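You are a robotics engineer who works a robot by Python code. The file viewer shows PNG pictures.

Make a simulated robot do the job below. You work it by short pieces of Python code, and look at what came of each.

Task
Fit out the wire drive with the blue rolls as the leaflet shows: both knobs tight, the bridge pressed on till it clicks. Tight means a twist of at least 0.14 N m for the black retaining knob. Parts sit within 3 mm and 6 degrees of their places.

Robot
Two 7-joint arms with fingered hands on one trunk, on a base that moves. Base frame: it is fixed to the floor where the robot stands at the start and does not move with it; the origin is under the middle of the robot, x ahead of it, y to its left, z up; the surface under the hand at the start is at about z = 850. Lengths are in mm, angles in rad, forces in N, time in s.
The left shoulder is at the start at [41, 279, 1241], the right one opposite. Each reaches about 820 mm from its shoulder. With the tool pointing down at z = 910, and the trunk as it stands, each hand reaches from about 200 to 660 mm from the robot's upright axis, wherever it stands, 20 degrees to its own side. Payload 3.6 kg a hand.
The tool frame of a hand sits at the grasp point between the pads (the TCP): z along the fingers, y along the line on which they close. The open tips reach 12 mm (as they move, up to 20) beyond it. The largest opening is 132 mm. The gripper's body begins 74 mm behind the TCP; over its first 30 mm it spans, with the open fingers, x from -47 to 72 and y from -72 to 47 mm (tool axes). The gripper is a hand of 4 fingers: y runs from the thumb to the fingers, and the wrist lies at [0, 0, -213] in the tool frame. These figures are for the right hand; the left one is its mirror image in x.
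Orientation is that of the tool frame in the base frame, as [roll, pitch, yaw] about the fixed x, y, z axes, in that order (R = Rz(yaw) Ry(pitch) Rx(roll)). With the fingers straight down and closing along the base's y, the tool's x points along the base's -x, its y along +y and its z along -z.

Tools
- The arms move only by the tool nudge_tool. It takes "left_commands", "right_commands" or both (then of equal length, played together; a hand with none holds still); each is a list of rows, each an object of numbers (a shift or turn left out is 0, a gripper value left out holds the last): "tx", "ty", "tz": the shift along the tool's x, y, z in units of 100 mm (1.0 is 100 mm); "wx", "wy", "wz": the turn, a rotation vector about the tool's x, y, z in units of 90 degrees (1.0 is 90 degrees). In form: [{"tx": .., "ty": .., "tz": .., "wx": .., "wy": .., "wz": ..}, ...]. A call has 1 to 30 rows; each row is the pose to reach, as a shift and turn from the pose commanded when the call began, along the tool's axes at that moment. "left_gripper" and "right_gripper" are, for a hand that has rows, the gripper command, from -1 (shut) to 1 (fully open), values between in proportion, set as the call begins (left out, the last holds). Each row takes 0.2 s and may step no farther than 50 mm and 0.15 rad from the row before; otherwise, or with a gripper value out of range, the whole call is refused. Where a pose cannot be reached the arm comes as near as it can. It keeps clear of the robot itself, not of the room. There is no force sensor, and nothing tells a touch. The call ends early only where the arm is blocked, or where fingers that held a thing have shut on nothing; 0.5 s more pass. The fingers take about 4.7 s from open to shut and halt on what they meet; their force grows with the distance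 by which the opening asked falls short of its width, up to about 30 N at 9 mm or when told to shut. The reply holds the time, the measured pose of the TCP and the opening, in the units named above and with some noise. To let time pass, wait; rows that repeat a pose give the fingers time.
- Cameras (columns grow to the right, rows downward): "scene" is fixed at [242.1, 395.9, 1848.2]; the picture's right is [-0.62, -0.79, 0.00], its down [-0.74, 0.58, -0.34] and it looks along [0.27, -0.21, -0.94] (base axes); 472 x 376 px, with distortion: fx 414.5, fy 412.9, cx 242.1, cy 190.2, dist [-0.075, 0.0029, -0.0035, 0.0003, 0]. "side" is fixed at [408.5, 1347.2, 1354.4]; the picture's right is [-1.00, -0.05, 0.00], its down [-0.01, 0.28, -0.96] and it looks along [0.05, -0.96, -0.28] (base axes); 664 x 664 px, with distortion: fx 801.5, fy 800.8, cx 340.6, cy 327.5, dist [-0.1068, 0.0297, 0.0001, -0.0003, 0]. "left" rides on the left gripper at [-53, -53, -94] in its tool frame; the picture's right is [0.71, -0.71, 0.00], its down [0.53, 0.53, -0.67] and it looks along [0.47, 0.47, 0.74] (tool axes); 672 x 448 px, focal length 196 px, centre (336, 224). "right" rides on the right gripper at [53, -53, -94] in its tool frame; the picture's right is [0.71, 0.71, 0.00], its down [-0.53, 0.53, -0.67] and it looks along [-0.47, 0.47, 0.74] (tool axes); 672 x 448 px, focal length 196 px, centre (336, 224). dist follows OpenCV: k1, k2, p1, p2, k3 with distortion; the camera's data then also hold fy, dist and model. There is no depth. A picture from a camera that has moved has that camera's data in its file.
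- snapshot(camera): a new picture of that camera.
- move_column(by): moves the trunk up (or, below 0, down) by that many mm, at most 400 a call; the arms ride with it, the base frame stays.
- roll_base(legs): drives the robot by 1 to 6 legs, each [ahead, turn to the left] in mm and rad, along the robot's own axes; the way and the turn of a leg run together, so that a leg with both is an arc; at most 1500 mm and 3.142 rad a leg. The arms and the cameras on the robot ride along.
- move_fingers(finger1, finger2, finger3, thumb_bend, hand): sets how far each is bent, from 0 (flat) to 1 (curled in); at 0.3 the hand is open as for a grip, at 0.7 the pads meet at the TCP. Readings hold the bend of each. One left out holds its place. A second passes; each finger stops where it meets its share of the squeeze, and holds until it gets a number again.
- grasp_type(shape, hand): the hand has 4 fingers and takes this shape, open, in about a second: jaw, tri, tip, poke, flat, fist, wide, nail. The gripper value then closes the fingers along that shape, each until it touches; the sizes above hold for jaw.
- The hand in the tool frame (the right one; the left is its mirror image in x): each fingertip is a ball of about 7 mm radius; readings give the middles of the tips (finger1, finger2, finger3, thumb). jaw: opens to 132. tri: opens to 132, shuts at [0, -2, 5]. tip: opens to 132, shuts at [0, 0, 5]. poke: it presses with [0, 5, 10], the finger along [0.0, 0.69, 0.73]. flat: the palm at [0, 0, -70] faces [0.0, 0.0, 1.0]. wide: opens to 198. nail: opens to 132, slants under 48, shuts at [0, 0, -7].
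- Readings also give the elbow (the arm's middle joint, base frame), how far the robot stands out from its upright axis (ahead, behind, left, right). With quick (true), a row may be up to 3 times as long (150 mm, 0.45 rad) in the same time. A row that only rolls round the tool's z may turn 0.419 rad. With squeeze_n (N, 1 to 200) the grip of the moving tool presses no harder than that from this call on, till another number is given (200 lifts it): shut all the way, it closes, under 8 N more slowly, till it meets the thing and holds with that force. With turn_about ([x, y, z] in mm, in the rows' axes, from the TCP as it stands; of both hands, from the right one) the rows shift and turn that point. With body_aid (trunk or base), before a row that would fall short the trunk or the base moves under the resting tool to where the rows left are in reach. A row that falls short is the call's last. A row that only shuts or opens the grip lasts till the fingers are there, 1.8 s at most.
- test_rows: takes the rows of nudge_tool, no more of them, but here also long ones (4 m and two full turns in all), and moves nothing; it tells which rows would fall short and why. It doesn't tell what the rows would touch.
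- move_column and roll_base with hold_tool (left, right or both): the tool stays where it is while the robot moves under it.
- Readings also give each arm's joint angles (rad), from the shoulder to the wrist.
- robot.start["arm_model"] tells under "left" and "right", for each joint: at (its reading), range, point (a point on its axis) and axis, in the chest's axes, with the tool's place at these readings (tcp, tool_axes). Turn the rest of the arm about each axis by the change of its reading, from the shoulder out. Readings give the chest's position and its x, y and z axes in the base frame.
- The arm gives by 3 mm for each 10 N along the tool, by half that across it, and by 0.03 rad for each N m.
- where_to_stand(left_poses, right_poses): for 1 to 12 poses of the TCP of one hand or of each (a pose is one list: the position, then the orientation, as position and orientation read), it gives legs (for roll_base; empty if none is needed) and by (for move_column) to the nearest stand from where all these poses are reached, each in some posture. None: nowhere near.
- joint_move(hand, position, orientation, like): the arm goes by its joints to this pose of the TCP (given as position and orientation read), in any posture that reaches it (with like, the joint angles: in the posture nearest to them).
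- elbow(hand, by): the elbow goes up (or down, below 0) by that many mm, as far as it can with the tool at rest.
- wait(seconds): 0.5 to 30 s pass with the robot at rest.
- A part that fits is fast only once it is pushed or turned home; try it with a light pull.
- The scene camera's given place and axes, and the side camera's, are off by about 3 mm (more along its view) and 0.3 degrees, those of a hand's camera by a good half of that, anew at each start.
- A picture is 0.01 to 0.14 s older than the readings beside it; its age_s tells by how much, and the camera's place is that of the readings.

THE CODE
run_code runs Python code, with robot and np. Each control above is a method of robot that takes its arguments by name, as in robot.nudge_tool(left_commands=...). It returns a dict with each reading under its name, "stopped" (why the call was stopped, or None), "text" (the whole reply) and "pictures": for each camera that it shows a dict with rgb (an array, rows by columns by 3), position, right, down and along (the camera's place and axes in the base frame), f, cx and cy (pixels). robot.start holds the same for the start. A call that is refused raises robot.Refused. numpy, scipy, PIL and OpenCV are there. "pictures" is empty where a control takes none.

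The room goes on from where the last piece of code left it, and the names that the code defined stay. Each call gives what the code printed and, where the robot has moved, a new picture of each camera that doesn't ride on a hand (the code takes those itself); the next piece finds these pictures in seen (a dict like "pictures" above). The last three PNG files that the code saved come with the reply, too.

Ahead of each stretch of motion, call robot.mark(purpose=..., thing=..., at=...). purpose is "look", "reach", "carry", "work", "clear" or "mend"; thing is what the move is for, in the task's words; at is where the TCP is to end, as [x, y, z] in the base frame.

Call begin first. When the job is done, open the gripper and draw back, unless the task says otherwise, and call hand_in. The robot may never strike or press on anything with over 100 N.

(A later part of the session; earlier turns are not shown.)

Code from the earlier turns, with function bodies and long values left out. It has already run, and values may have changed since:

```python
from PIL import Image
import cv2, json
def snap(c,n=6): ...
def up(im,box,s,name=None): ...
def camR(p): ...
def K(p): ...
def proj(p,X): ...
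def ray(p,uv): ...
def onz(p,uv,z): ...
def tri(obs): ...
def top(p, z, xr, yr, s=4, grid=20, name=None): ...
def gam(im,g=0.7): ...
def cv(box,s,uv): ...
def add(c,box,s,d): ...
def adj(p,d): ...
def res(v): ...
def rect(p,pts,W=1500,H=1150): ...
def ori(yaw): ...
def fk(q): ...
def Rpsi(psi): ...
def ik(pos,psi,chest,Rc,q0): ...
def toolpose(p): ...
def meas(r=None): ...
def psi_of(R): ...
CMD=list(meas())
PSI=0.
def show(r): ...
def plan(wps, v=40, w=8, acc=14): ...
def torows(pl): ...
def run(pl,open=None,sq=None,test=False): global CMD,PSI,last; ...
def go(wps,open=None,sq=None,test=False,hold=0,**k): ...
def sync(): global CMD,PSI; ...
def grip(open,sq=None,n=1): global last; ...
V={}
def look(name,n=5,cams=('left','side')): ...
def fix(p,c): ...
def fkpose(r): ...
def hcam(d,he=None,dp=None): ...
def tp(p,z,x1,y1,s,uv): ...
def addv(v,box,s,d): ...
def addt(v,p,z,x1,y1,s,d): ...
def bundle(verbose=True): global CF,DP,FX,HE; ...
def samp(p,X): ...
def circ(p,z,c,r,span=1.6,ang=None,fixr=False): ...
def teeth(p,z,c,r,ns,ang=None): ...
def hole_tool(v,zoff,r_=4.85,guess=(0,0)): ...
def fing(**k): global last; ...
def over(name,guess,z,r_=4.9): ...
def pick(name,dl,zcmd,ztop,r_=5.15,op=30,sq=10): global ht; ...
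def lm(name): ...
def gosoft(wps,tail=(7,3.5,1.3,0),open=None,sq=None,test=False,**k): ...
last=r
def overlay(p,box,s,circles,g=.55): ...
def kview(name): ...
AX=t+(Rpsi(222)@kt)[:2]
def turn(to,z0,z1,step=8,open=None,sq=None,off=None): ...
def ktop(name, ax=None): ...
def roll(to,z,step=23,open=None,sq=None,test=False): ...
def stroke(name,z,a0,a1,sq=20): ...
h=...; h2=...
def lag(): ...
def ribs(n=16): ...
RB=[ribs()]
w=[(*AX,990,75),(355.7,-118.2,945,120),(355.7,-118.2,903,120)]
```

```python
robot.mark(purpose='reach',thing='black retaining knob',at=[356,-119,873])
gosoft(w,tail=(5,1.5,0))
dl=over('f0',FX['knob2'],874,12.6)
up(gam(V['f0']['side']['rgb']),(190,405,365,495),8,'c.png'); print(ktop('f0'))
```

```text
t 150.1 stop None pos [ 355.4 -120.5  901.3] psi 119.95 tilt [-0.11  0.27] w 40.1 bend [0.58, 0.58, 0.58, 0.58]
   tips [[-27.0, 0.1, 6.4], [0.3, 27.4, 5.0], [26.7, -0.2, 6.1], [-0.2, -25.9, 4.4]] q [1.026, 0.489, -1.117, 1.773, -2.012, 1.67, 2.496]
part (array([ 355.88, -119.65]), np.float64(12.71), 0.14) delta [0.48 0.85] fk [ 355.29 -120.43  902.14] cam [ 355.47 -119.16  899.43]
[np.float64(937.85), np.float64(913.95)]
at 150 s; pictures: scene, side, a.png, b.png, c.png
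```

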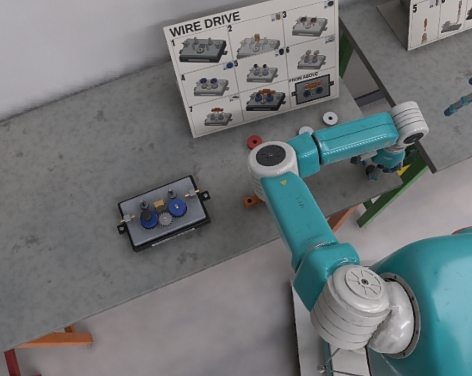

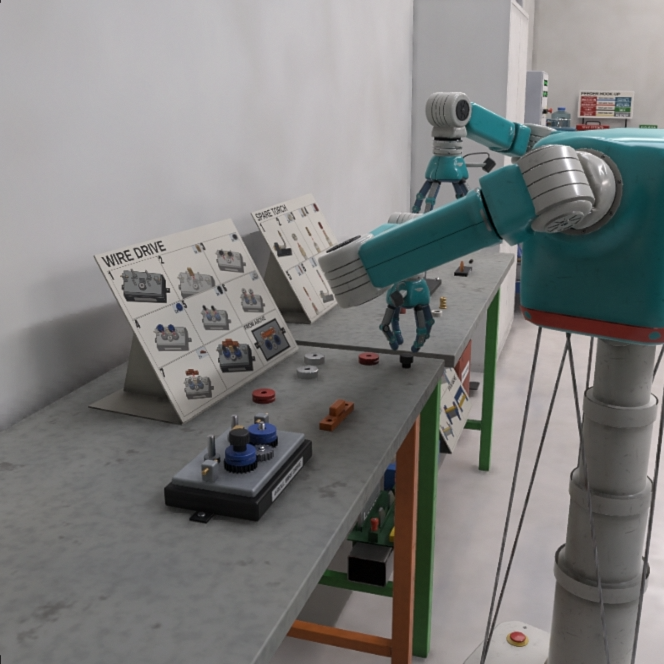

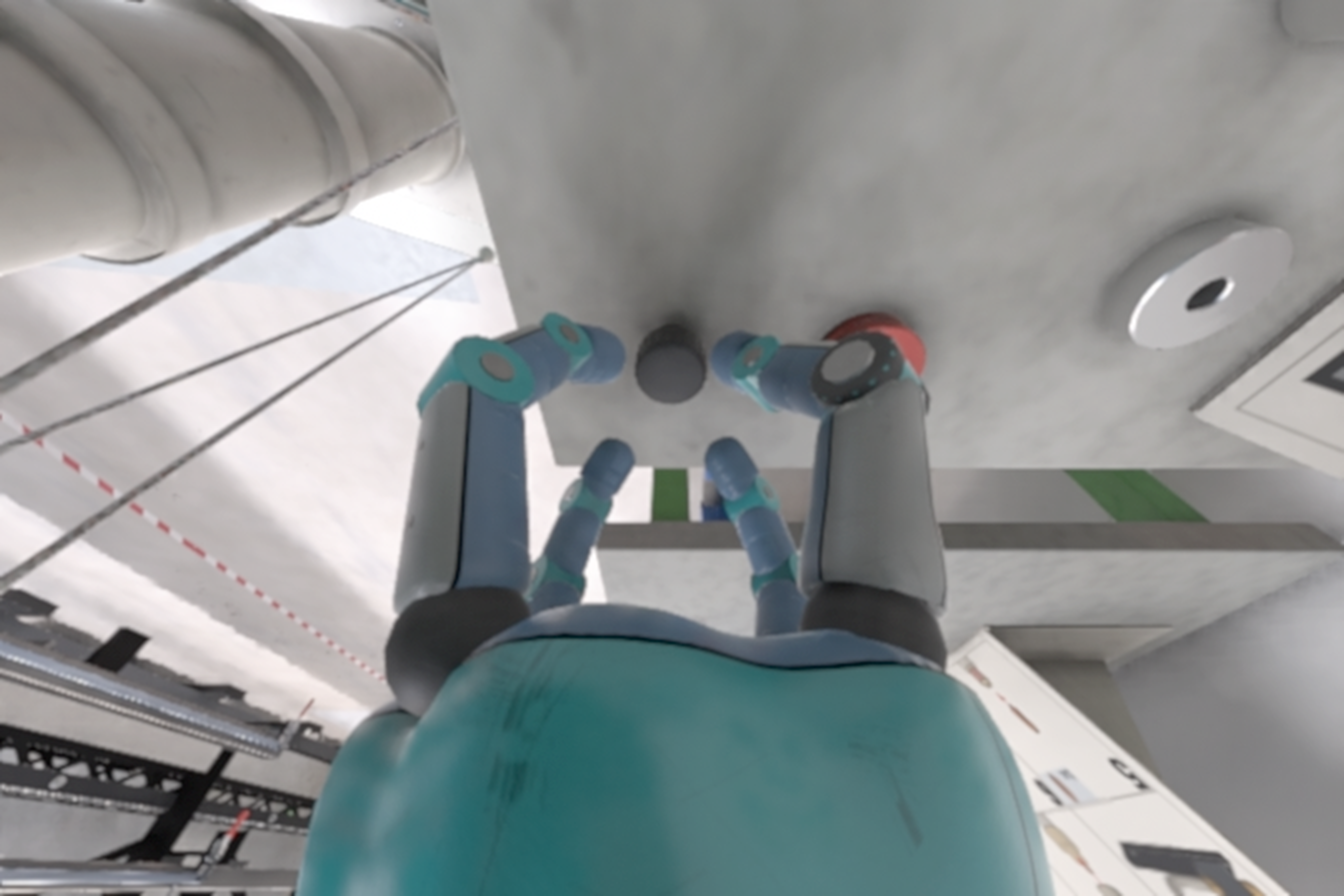

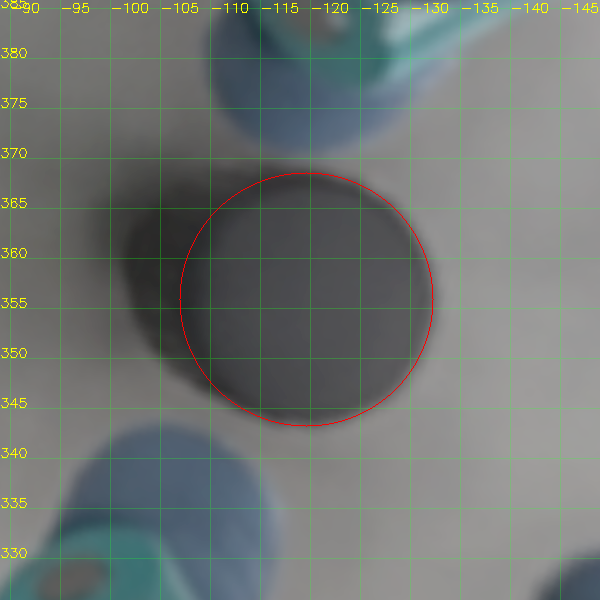

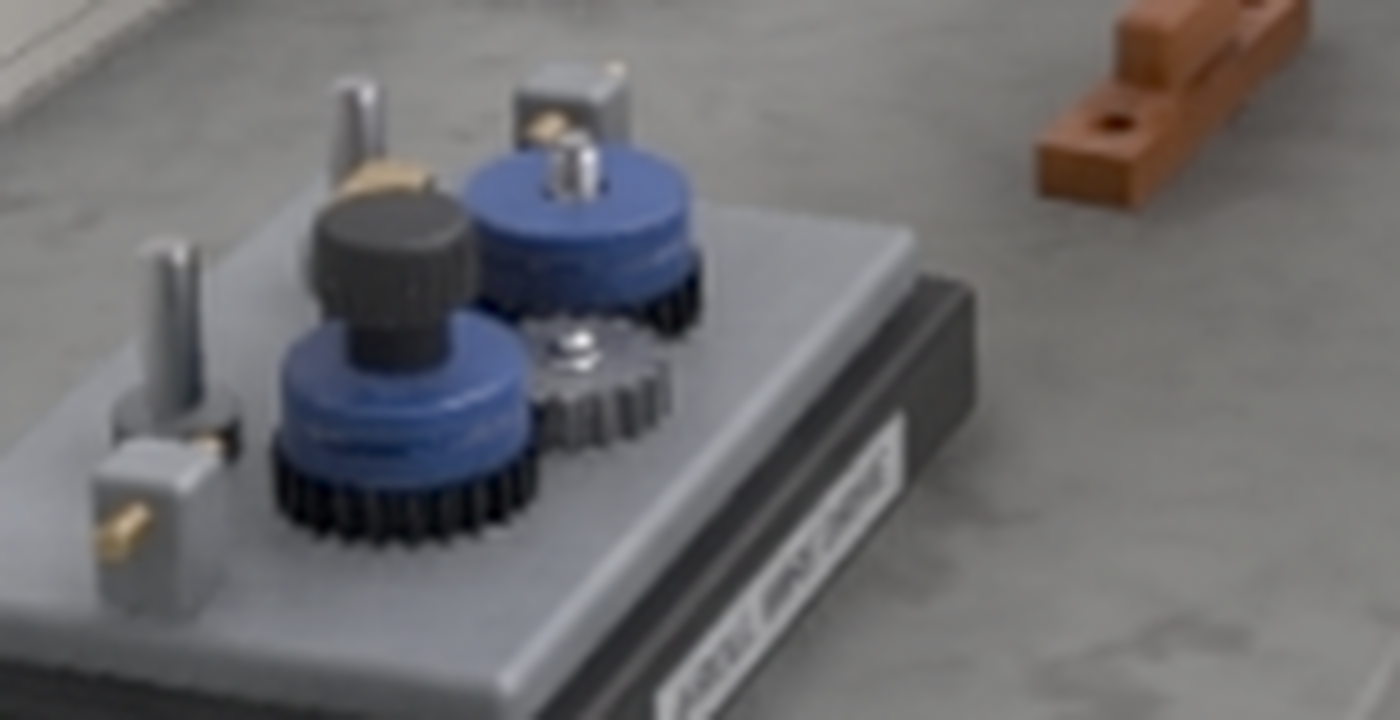

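```python
go([(355.9,-118.1,875,120)])
grip(10,sq=16)
d=look('f1'); p,R=meas(); print(fkpose(last)[0],toolpose(d['left'])[0])
q=hole_tool('f1',p[2]-873.5,12.8);print(q); kt=q[0]
assert 19<last['left_width']<28
robot.mark(purpose='carry',thing='black retaining knob',at=[568,333,941])
AX=np.array([568.6,333.8]); t=AX-(Rpsi(208)@kt)[:2]
gosoft([(*CMD[0][:2],940,120),(*t,985,208),(*t,952.5,208)],v=38)
d=look('f2'); c=hcam(d); p,R=meas(); print(fkpose(last)[0],toolpose(d['left'])[0])
kt=hole_tool('f2',kt[2],12.8,guess=(R@kt)[:2]); print(kt); kt=kt[0]
S=(568.4,333.2)
print('hole',circ(c,913,S,5.2,span=1.2,ang=np.arange(100,230,5),fixr=True),'rim',circ(c,913,S,20,span=1,ang=np.arange(80,250,5),fixr=True),'bottom',circ(c,899,S,20,span=1,ang=np.arange(100,230,5),fixr=True),'hub',circ(c,902.8,(564.3,371.7),3,span=1.2))
k0=p+R@kt; k1=p+R@(kt+[0,0,23.5]);print(k0,k1)
cs=[(k0,12.8,(255,0,0)),(k0-[0,0,12.5],12.8,(255,128,0)),(k1,8.3,(255,255,0)),((*S,923.5),3.1,(0,255,0)),((*S,913),20,(0,255,0)),((*S,913),5.2,(0,255,0))]
Image.fromarray(np.hstack([overlay(c,(296,140,376,240),9,cs),overlay(dict(CF['side'],rgb=d['side']['rgb']),(232,392,292,452),15,cs)])).save('a.png')
```

```text
t 151.0 stop None pos [ 356.8 -120.2  873.3] psi 119.95 tilt [-0.17  0.36] w 40.1 bend [0.58, 0.58, 0.58, 0.58]
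   tips [[-27.0, 0.1, 6.4], [0.3, 27.4, 5.0], [26.7, -0.2, 6.1], [-0.2, -25.9, 4.4]] q [0.991, 0.48, -1.15, 1.733, -2.056, 1.621, 2.47]
t 152.3 stop None pos [ 356.4 -120.   873.3] psi 119.95 tilt [-0.17  0.23] w 20.3 bend [0.64, 0.64, 0.64, 0.64]
   tips [[-17.1, -0.3, 5.2], [0.1, 18.0, 5.0], [15.9, -0.6, 4.7], [0.1, -14.8, 5.3]] q [0.991, 0.48, -1.15, 1.737, -2.056, 1.621, 2.47]
[ 356.26 -119.27  875.81] [ 356.56 -117.26  872.77]
(array([-0.04,  1.66, -0.2 ]), (np.float64(12.78), 0.44))
t 157.7 stop None pos [568.3 335.2 951.8] psi -152.15 tilt [-0.27  0.02] w 20.3 bend [0.64, 0.64, 0.64, 0.64]
   tips [[-17.1, -0.3, 5.2], [0.1, 18.0, 5.0], [15.9, -0.6, 4.7], [0.1, -14.8, 5.3]] q [0.122, 1.826, -0.557, 1.822, -1.408, 1.089, 2.819]
[566.59 334.3  953.78] [567.19 335.77 950.67]
(array([ 0.07,  1.54, -0.2 ]), (np.float64(12.6), 0.19))
hole (array([570.34, 332.86]), np.float64(5.2), 0.17) rim (array([568.63, 333.82]), np.float64(20.0), 0.23) bottom (array([568.77, 333.09]), np.float64(20.0), 0.11) hub (array([565.48, 371.83]), np.float64(2.87), 0.13)
[569.08 333.87 952.  ] [568.97 333.88 928.5 ]
at 158 s; pictures: scene, side, a.png
```

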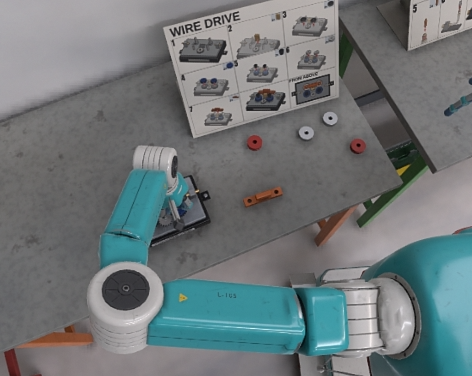

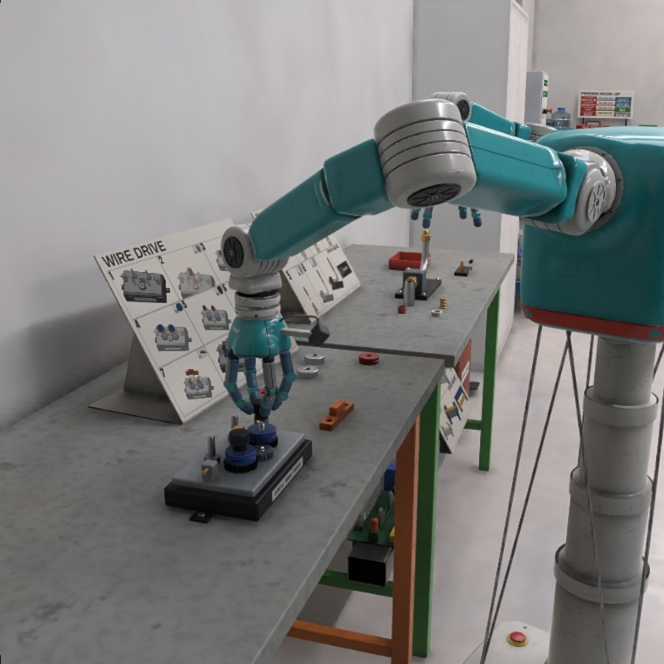

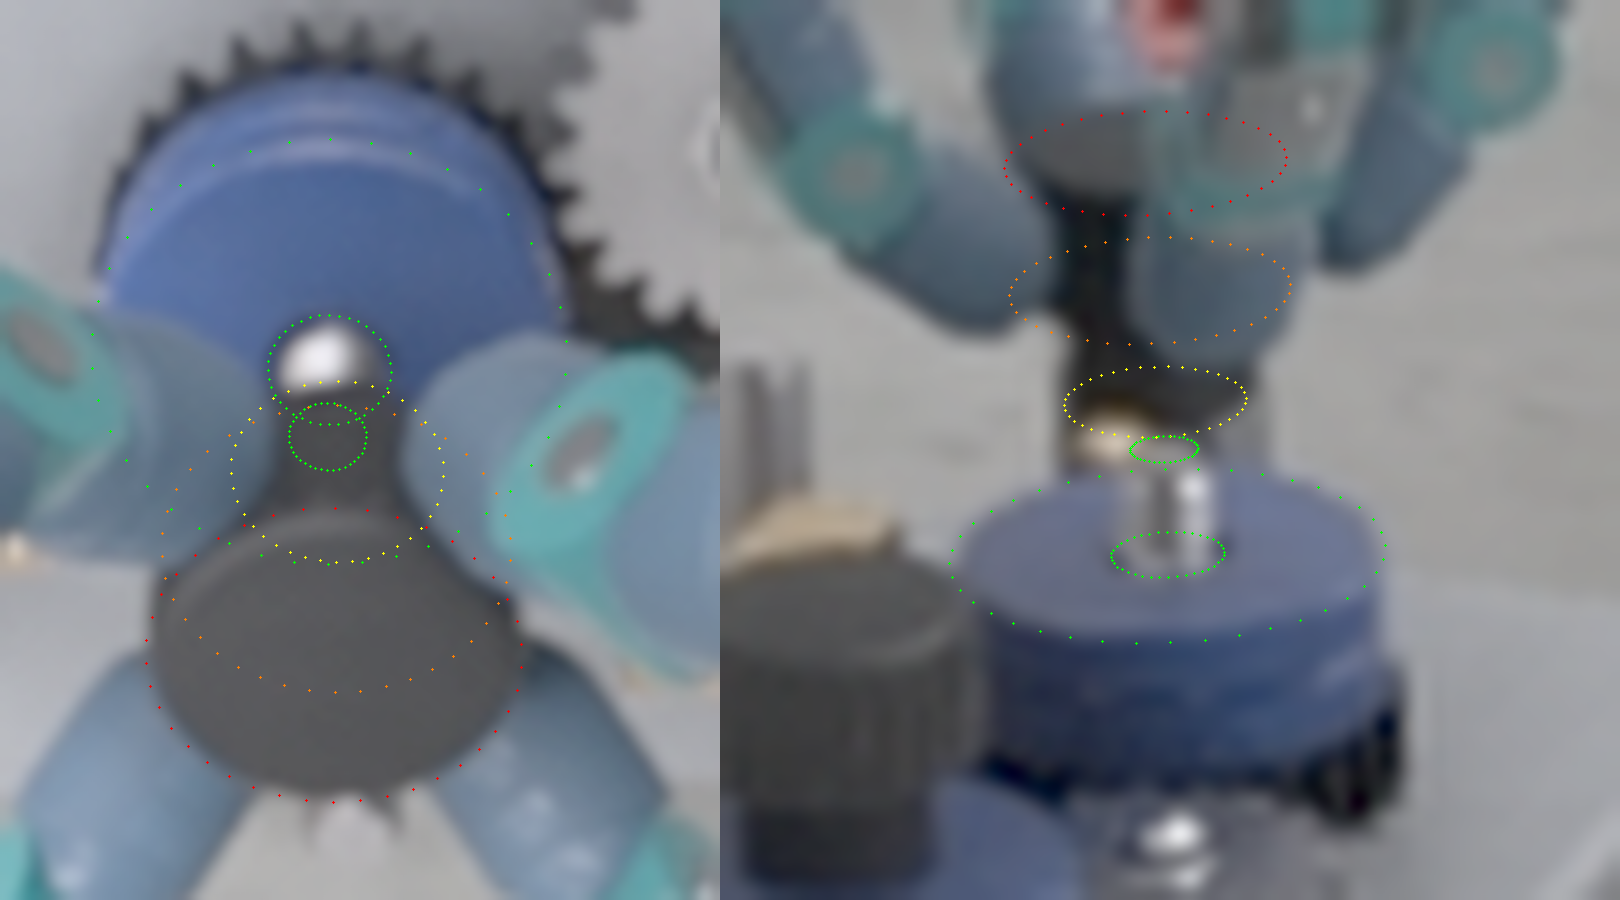

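```python
t=CMD[0][:2]+[-.2,-.4]; AX=t+(Rpsi(208)@kt)[:2]; SA=(568.4,333.2)
go([(*t,938,208)],v=3.5,acc=4)
kview('f3'); print(ktop('f3'),AX)
```

```text
t 159.0 stop None pos [567.5 334.2 942.1] psi -152.10 tilt [-0.09  0.05] w 20.4 bend [0.64, 0.64, 0.65, 0.64]
   tips [[-17.1, -0.3, 5.2], [-0.4, 17.2, 5.7], [15.9, -0.6, 4.7], [0.1, -14.8, 5.3]] q [0.126, 1.792, -0.564, 1.813, -1.445, 1.089, 2.831]
fk [566.53 334.81 945.36] psi fk -152.11 cam [567.69 334.77 940.9 ] cmd [567.66 334.88 938.  ] 208.0
[np.float64(943.55), np.float64(919.2)] [568.44 333.56]
at 159 s; pictures: scene, side, f3.png
```

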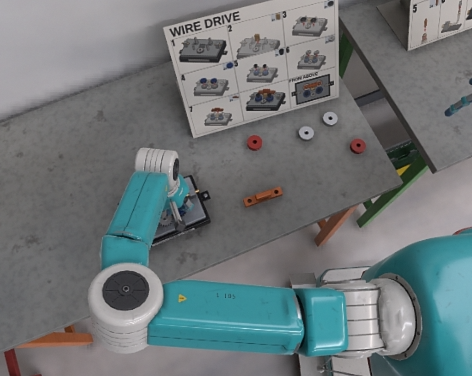

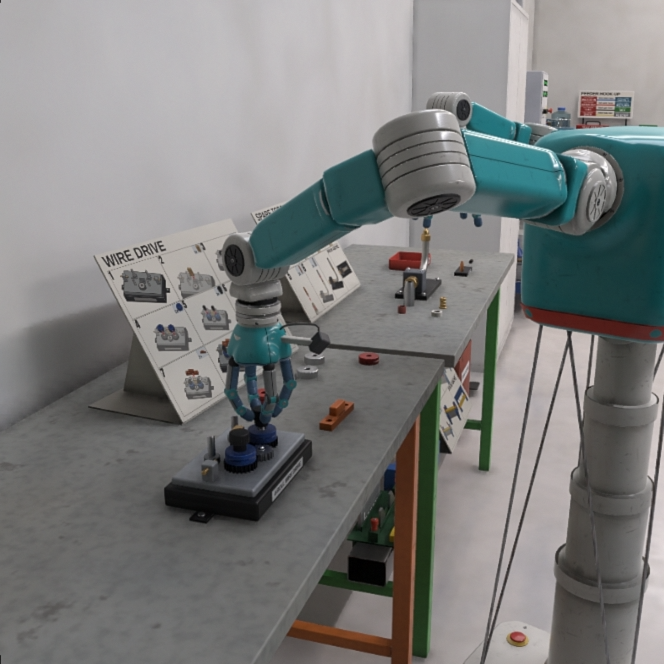

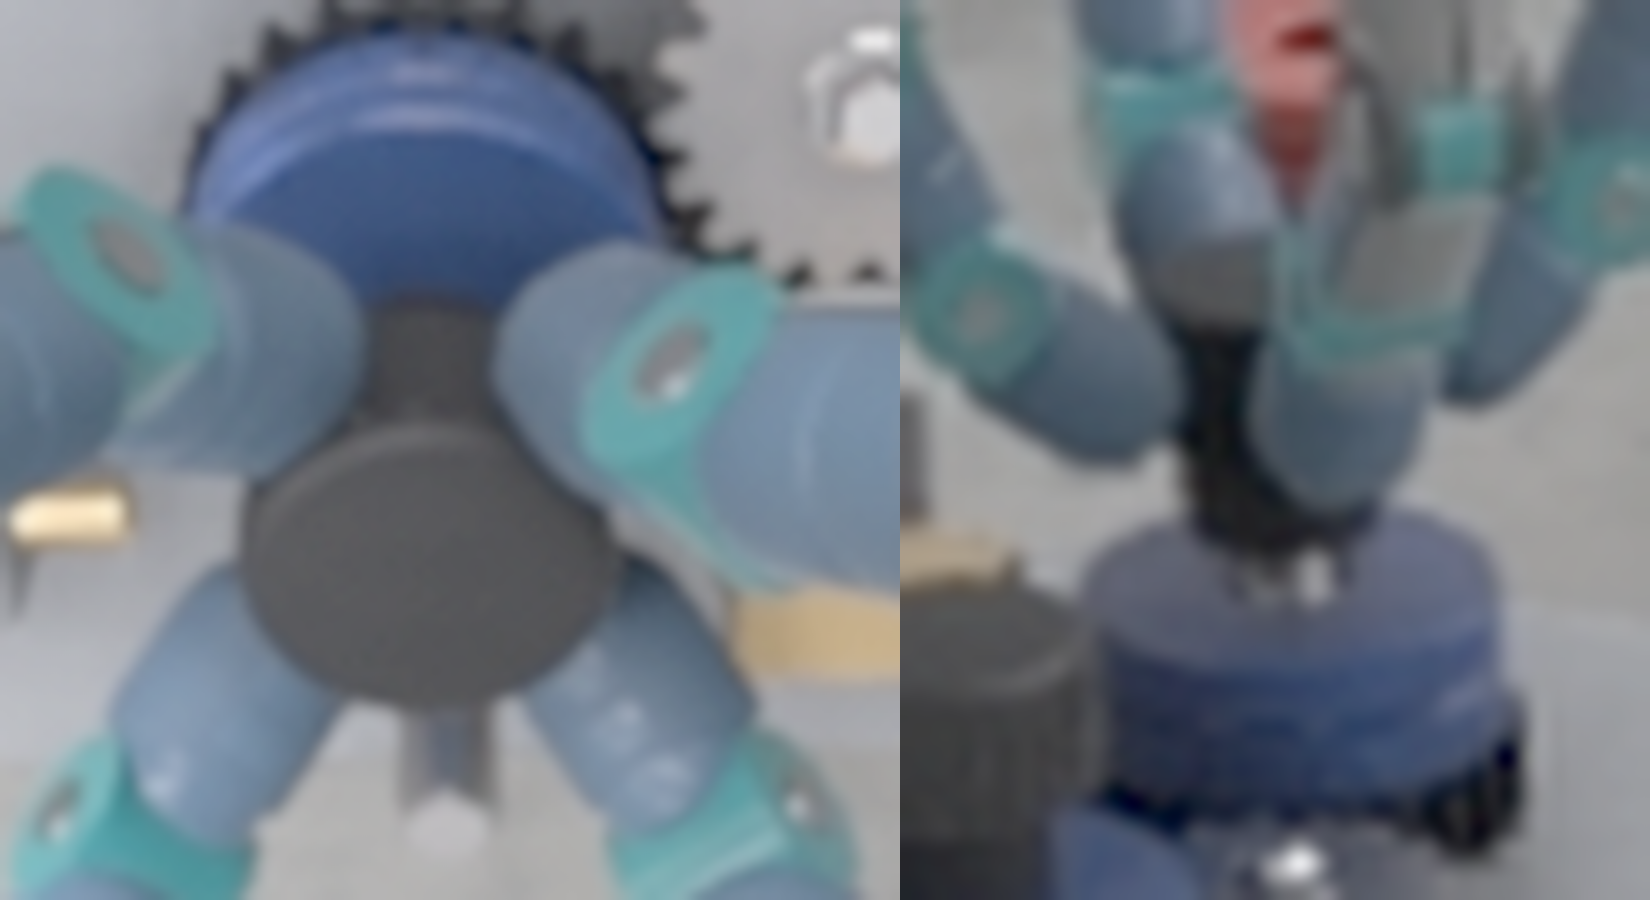

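```python
robot.mark(purpose='work',thing='black retaining knob',at=[568,333,938])
turn(44,938.8,938.5); turn(-120,938.5,939); lag()
kview('f4'); print(ktop('f4'))
```

```text
t 163.6 stop None pos [568.6 330.7 940.8] psi 44.15 tilt [0.02 0.06] w 20.6 bend [0.64, 0.64, 0.65, 0.64]
   tips [[-17.1, -0.3, 5.2], [0.5, 17.4, 5.0], [15.9, -0.6, 4.7], [0.1, -14.8, 5.3]] q [0.099, 1.775, -0.522, 1.81, -1.461, 1.107, -0.017]
t 168.3 stop None pos [566.6 334.  940.7] psi -119.72 tilt [0.24 0.13] w 20.7 bend [0.65, 0.64, 0.65, 0.64]
   tips [[-16.4, -0.1, 4.7], [0.5, 17.4, 5.0], [15.9, -0.6, 4.7], [0.1, -14.8, 5.3]] q [0.051, 1.778, -0.478, 1.819, -1.464, 1.098, -2.878]
   lag read 0.28 fk 0.14
fk [565.83 333.96 942.49] psi fk -119.86 cam [567.17 334.21 940.  ] cmd [567.08 334.27 939.  ] -120.0
[np.float64(942.15), np.float64(917.95)]
at 168 s; pictures: scene, side, f4.png
```

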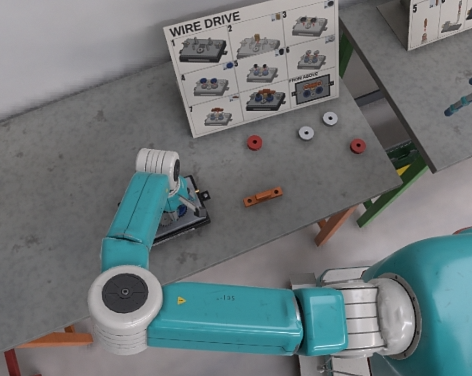

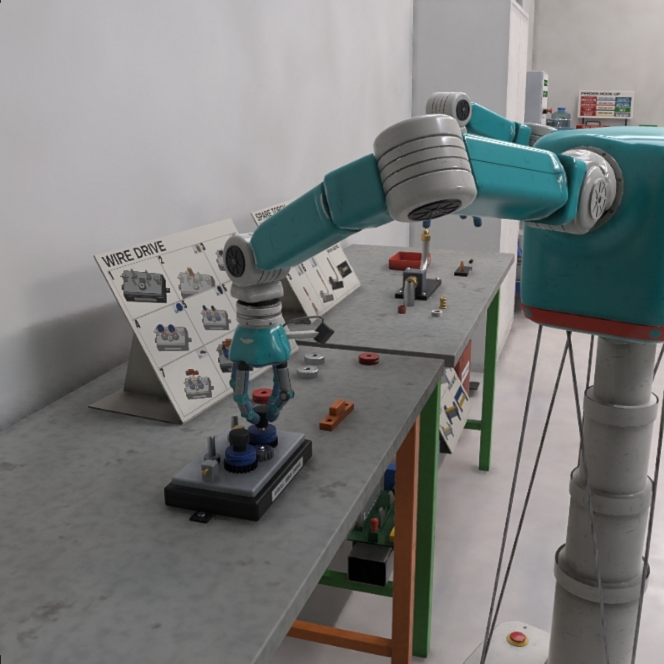

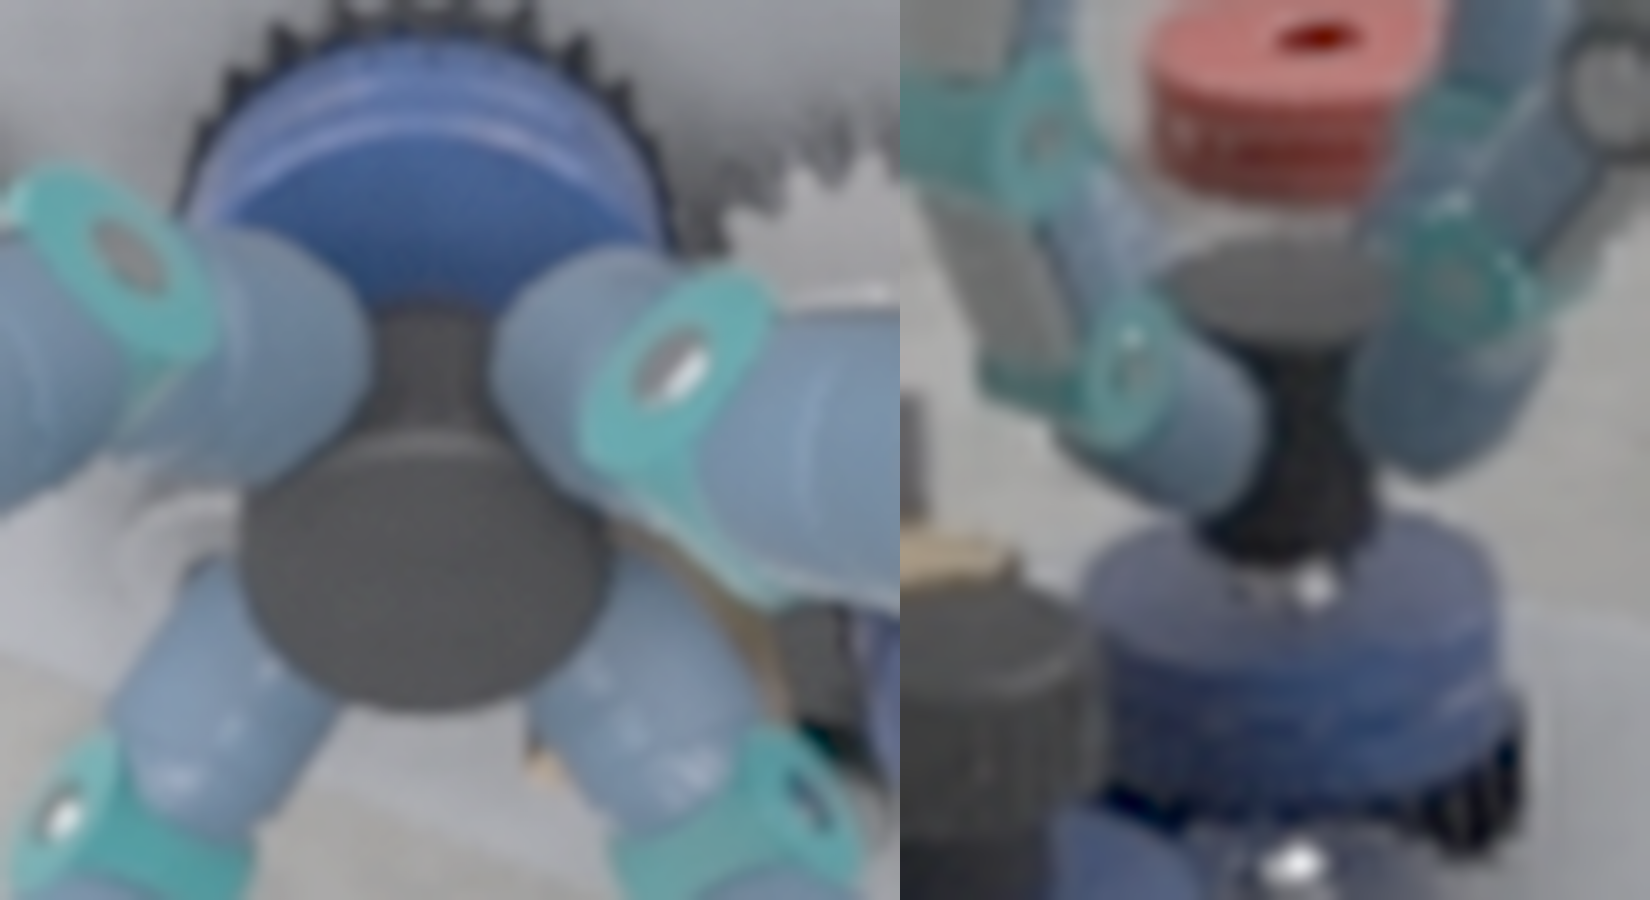

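```python
for n,z in [('f5',940.5),('f6',939.8),('f7',939.3)]:
    h,h2=stroke(n,z,208,-120,sq=15); l=lag()
    if l>0.45 or h[1]-h2[1]<0.7: break
```

```text
t 169.6 stop None pos [566.  333.4 938.8] psi -119.90 tilt [-0.06 -0.03] w 36.3 bend [0.6, 0.59, 0.59, 0.59]
   tips [[-23.7, 0.0, 5.0], [0.0, 25.7, 5.3], [23.3, 0.2, 5.2], [0.1, -24.2, 4.6]] q [0.051, 1.773, -0.482, 1.819, -1.468, 1.1, -2.878]
t 173.4 stop None pos [567.5 332.1 939.3] psi -152.15 tilt [-0.12  0.1 ] w 36.7 bend [0.59, 0.59, 0.59, 0.58]
   tips [[-23.7, 0.0, 5.0], [0.0, 25.7, 5.3], [23.3, 0.2, 5.2], [0.2, -25.5, 4.5]] q [0.134, 1.784, -0.571, 1.815, -1.456, 1.091, 2.84]
fk [567.34 333.43 941.18] psi fk -152.09 cam [568.31 332.89 938.12] cmd [568.44 333.56 940.5 ] 208.0
before [np.float64(942.2), np.float64(917.9)]
t 175.2 stop None pos [568.1 332.1 938.5] psi -152.04 tilt [-0.17  0.21] w 25.2 bend [0.65, 0.65, 0.64, 0.62]
   tips [[-16.8, -0.1, 4.2], [-0.9, 16.3, 4.0], [17.5, -0.1, 5.3], [0.0, -16.9, 3.7]] q [0.133, 1.785, -0.571, 1.817, -1.456, 1.091, 2.843]
t 179.7 stop None pos [568.3 331.9 937.9] psi -120.01 tilt [-0.29 -0.1 ] w 25.5 bend [0.64, 0.64, 0.64, 0.62]
   tips [[-16.8, -0.1, 4.2], [0.0, 16.1, 5.8], [17.5, -0.1, 5.3], [0.0, -16.9, 3.7]] q [0.061, 1.763, -0.482, 1.806, -1.468, 1.11, -2.887]
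fk [568.75 335.19 939.91] psi fk -119.97 cam [569.11 333.2  936.52] cmd [568.44 333.56 939.  ] -120.0
after [np.float64(941.1), np.float64(916.7)]
   lag read -0.01 fk 0.03
t 181.6 stop None pos [568.8 333.1 938.5] psi -119.72 tilt [-0.19 -0.03] w 35.4 bend [0.59, 0.59, 0.59, 0.59]
   tips [[-24.1, 0.5, 5.5], [-0.4, 24.3, 5.8], [25.7, 0.2, 5.4], [-0.5, -24.7, 5.0]] q [0.065, 1.763, -0.482, 1.805, -1.468, 1.115, -2.885]
t 185.3 stop None pos [570.4 333.5 939.1] psi -151.98 tilt [0.06 0.26] w 35.4 bend [0.59, 0.59, 0.59, 0.59]
   tips [[-24.1, 0.5, 5.5], [-0.4, 24.3, 5.8], [25.7, 0.2, 5.4], [-0.5, -24.7, 5.0]] q [0.138, 1.78, -0.572, 1.81, -1.459, 1.096, 2.84]
fk [569.15 333.38 939.43] psi fk -152.00 cam [568.72 334.7  937.42] cmd [568.44 333.56 939.8 ] 208.0
before [np.float64(941.15), np.float64(916.6)]
t 187.1 stop None pos [569.1 332.2 938.1] psi -152.27 tilt [-0.22  0.18] w 23.1 bend [0.64, 0.65, 0.65, 0.63]
   tips [[-16.2, 0.1, 4.6], [0.3, 16.2, 4.6], [16.1, 0.4, 4.0], [-0.4, -17.4, 5.1]] q [0.138, 1.778, -0.572, 1.812, -1.459, 1.096, 2.836]
t 191.6 stop None pos [569.3 333.8 936.2] psi -120.01 tilt [-0.26  0.08] w 23.6 bend [0.64, 0.65, 0.65, 0.63]
   tips [[-16.2, 0.1, 4.6], [0.0, 16.8, 4.0], [16.9, 0.3, 5.1], [-0.4, -17.4, 5.1]] q [0.068, 1.756, -0.485, 1.805, -1.477, 1.121, -2.883]
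fk [568.34 333.69 937.19] psi fk -120.03 cam [569.59 334.75 935.27] cmd [568.44 333.56 938.3 ] -120.0
after [np.float64(939.85), np.float64(916.2)]
   lag read -0.01 fk -0.03
at 192 s; pictures: scene, side, f5.png, f6o.png, f6.png
```

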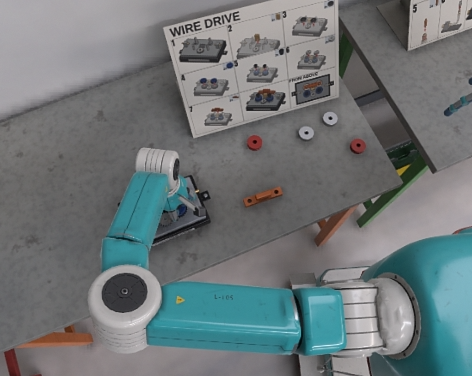

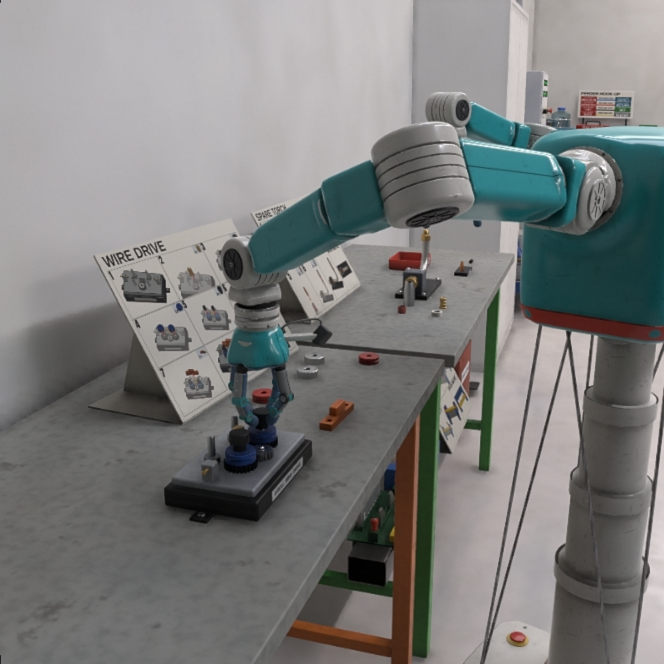

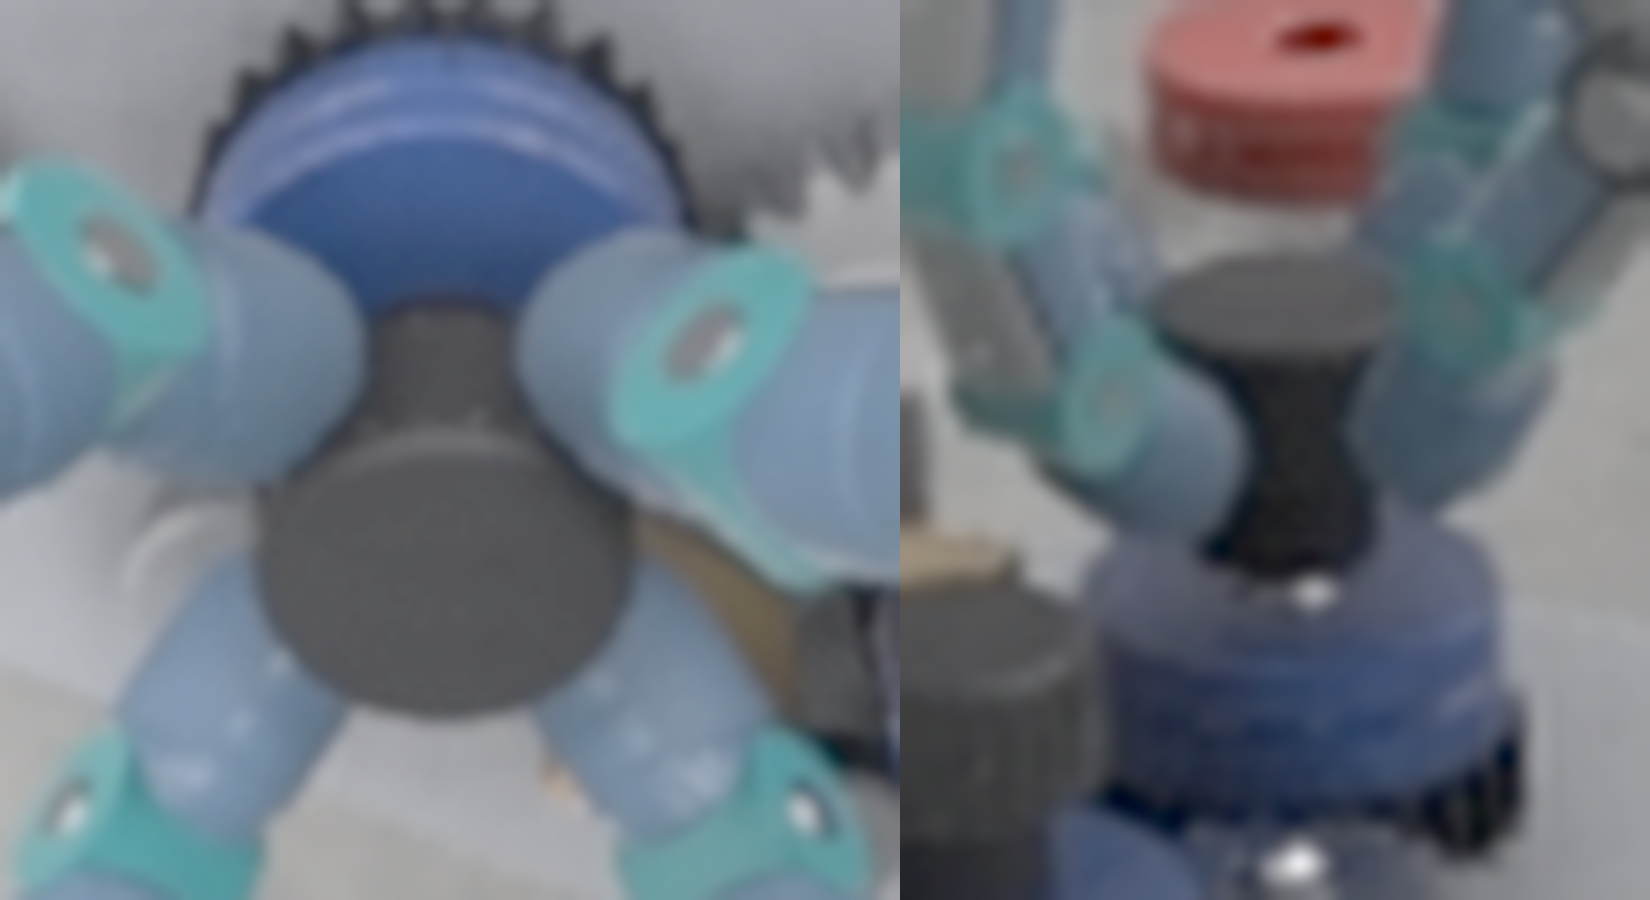

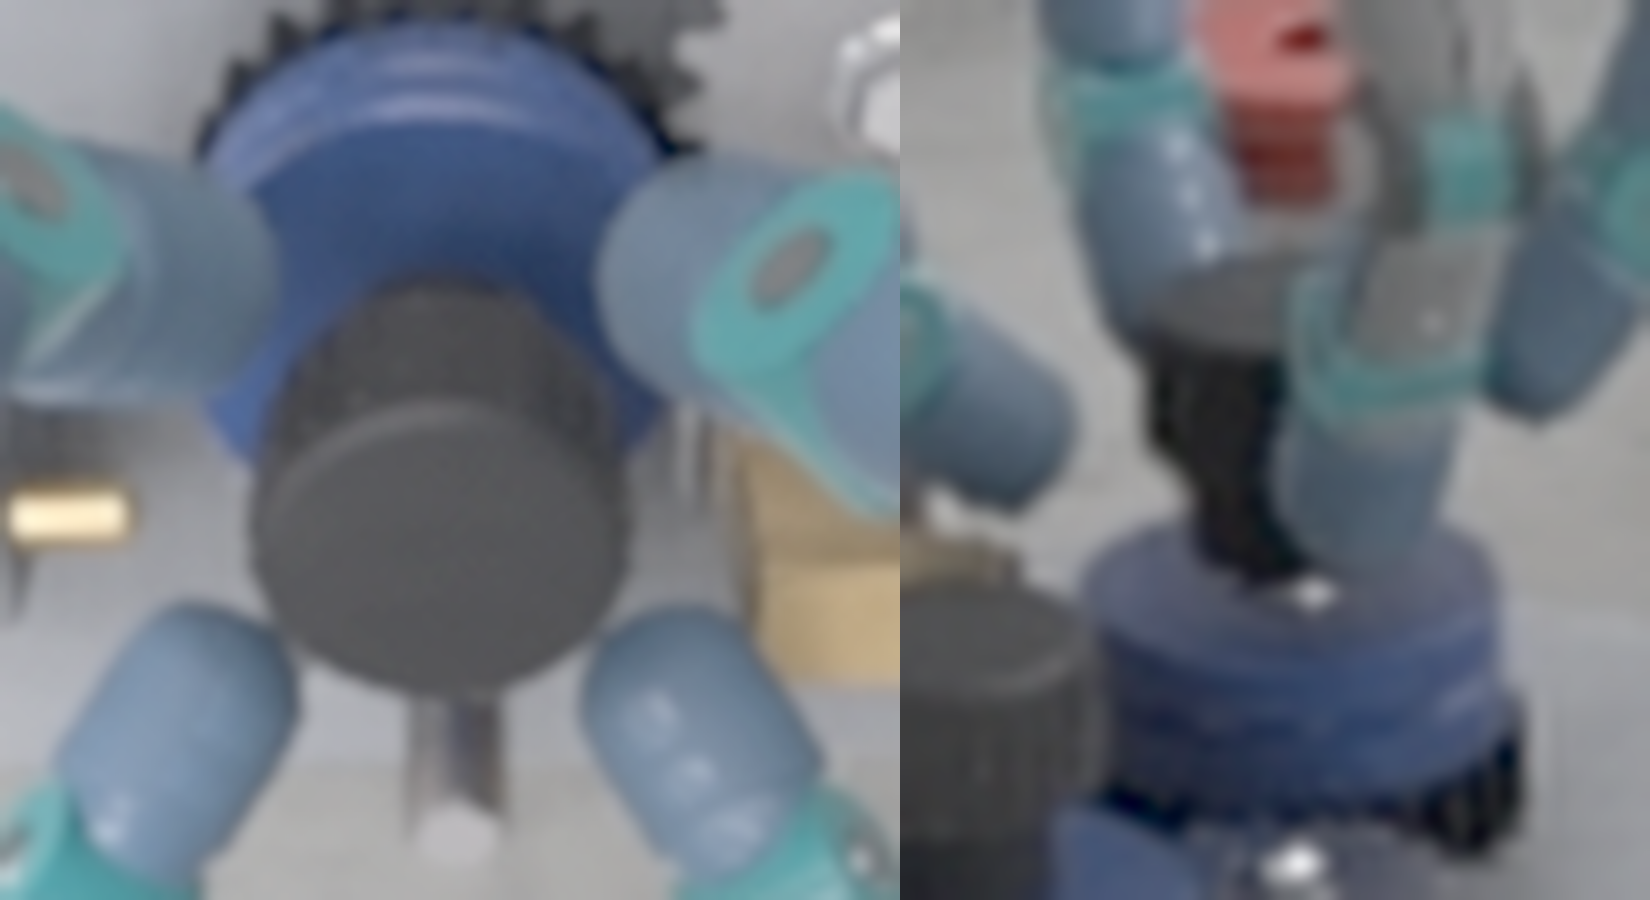

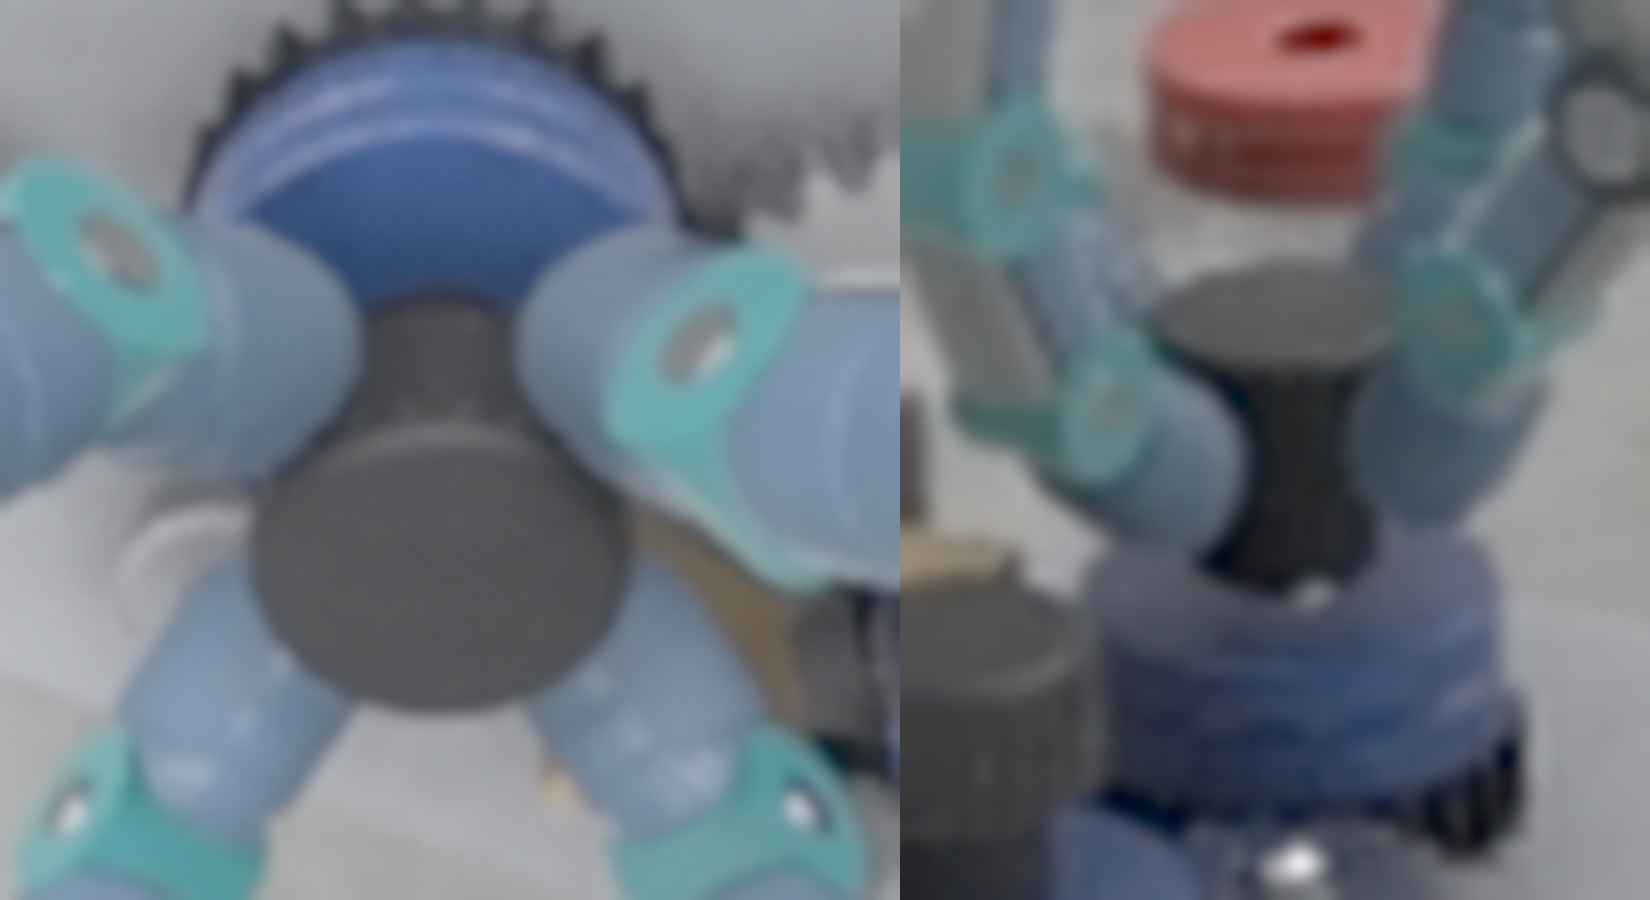

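```python
h,h2=stroke('f7',939.3,208,-120,sq=15); l=lag()
if l<0.4:
    grip(36); roll(208,939.3); lag(); grip(10,sq=18); lag()
    for a in (68,45,20):
        roll(a,938.2,step=14); l=lag(); kview('f8'); print(ktop('f8'))
        if l>0.45: break
```

```text
t 193.3 stop None pos [567.8 333.  937.9] psi -119.90 tilt [-0.23  0.13] w 36.6 bend [0.59, 0.6, 0.59, 0.59]
   tips [[-24.1, -0.1, 4.9], [0.0, 24.0, 4.9], [24.8, -0.8, 4.9], [-0.3, -25.3, 4.9]] q [0.068, 1.758, -0.483, 1.808, -1.477, 1.121, -2.88]
t 196.9 stop None pos [568.8 333.1 939. ] psi -151.93 tilt [-0.03 -0.06] w 36.6 bend [0.59, 0.6, 0.59, 0.59]
   tips [[-24.1, -0.1, 4.9], [0.0, 24.0, 4.9], [24.8, -0.8, 4.9], [-0.3, -25.3, 4.9]] q [0.134, 1.782, -0.572, 1.81, -1.452, 1.087, 2.838]
fk [568.85 332.81 938.92] psi fk -151.85 cam [568.36 333.65 937.94] cmd [568.44 333.56 939.3 ] 208.0
before [np.float64(940.0), np.float64(916.05)]
t 198.7 stop None pos [569.3 331.8 937.9] psi -152.33 tilt [-0.14 -0.11] w 24.4 bend [0.64, 0.65, 0.65, 0.63]
   tips [[-18.4, -0.6, 5.7], [-0.3, 16.9, 4.7], [15.6, -0.1, 3.9], [0.1, -16.1, 4.8]] q [0.134, 1.78, -0.574, 1.81, -1.452, 1.089, 2.833]
t 203.2 stop None pos [569.1 332.4 936.4] psi -120.07 tilt [-0.06  0.3 ] w 24.8 bend [0.64, 0.65, 0.65, 0.63]
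   tips [[-17.3, 0.8, 3.8], [0.1, 16.6, 4.6], [15.6, -0.1, 3.9], [0.8, -17.7, 4.6]] q [0.07, 1.756, -0.489, 1.806, -1.48, 1.117, -2.88]
fk [568.47 333.58 936.7 ] psi fk -119.98 cam [569.27 334.2  935.  ] cmd [568.44 333.56 937.8 ] -120.0
after [np.float64(938.6), np.float64(914.3)]
   lag read -0.07 fk 0.02
t 205.4 stop None pos [569.4 332.3 936.8] psi -119.78 tilt [-0.04  0.22] w 36.8 bend [0.59, 0.59, 0.59, 0.59]
   tips [[-23.9, 0.6, 5.5], [0.6, 23.4, 4.9], [25.3, -0.1, 5.1], [0.1, -25.0, 5.3]] q [0.07, 1.758, -0.489, 1.806, -1.48, 1.115, -2.876]
t 209.0 stop None pos [569.3 332.7 937.3] psi -151.87 tilt [0.01 0.11] w 36.8 bend [0.59, 0.59, 0.59, 0.59]
   tips [[-23.9, 0.6, 5.5], [-0.1, 24.9, 5.3], [25.3, -0.1, 5.1], [0.1, -25.0, 5.3]] q [0.136, 1.782, -0.574, 1.815, -1.459, 1.089, 2.845]
   lag read 0.13 fk 0.10
t 210.6 stop None pos [568.6 333.7 935.8] psi -152.27 tilt [-0.15  0.16] w 26.3 bend [0.65, 0.65, 0.65, 0.62]
   tips [[-17.0, 0.2, 4.3], [0.7, 15.9, 4.4], [16.1, -0.4, 4.5], [0.2, -17.6, 3.7]] q [0.136, 1.78, -0.574, 1.813, -1.459, 1.091, 2.838]
   lag read -0.27 fk -0.21
t 213.3 stop None pos [568.5 332.4 936. ] psi 68.85 tilt [-0.49 -0.06] w 26.1 bend [0.65, 0.65, 0.65, 0.62]
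   tips [[-17.0, 0.2, 4.3], [0.7, 15.9, 4.4], [16.1, -0.4, 4.5], [0.2, -17.6, 3.7]] q [0.106, 1.77, -0.538, 1.808, -1.461, 1.103, 0.408]
   lag read 0.85 fk 0.79
fk [567.49 333.65 936.8 ] psi fk 68.79 cam [569.14 333.54 935.16] cmd [568.44 333.56 938.2 ] 68.0
[np.float64(938.7), np.float64(913.75)]
at 213 s; pictures: scene, side, f7o.png, f7.png, f8.png
```

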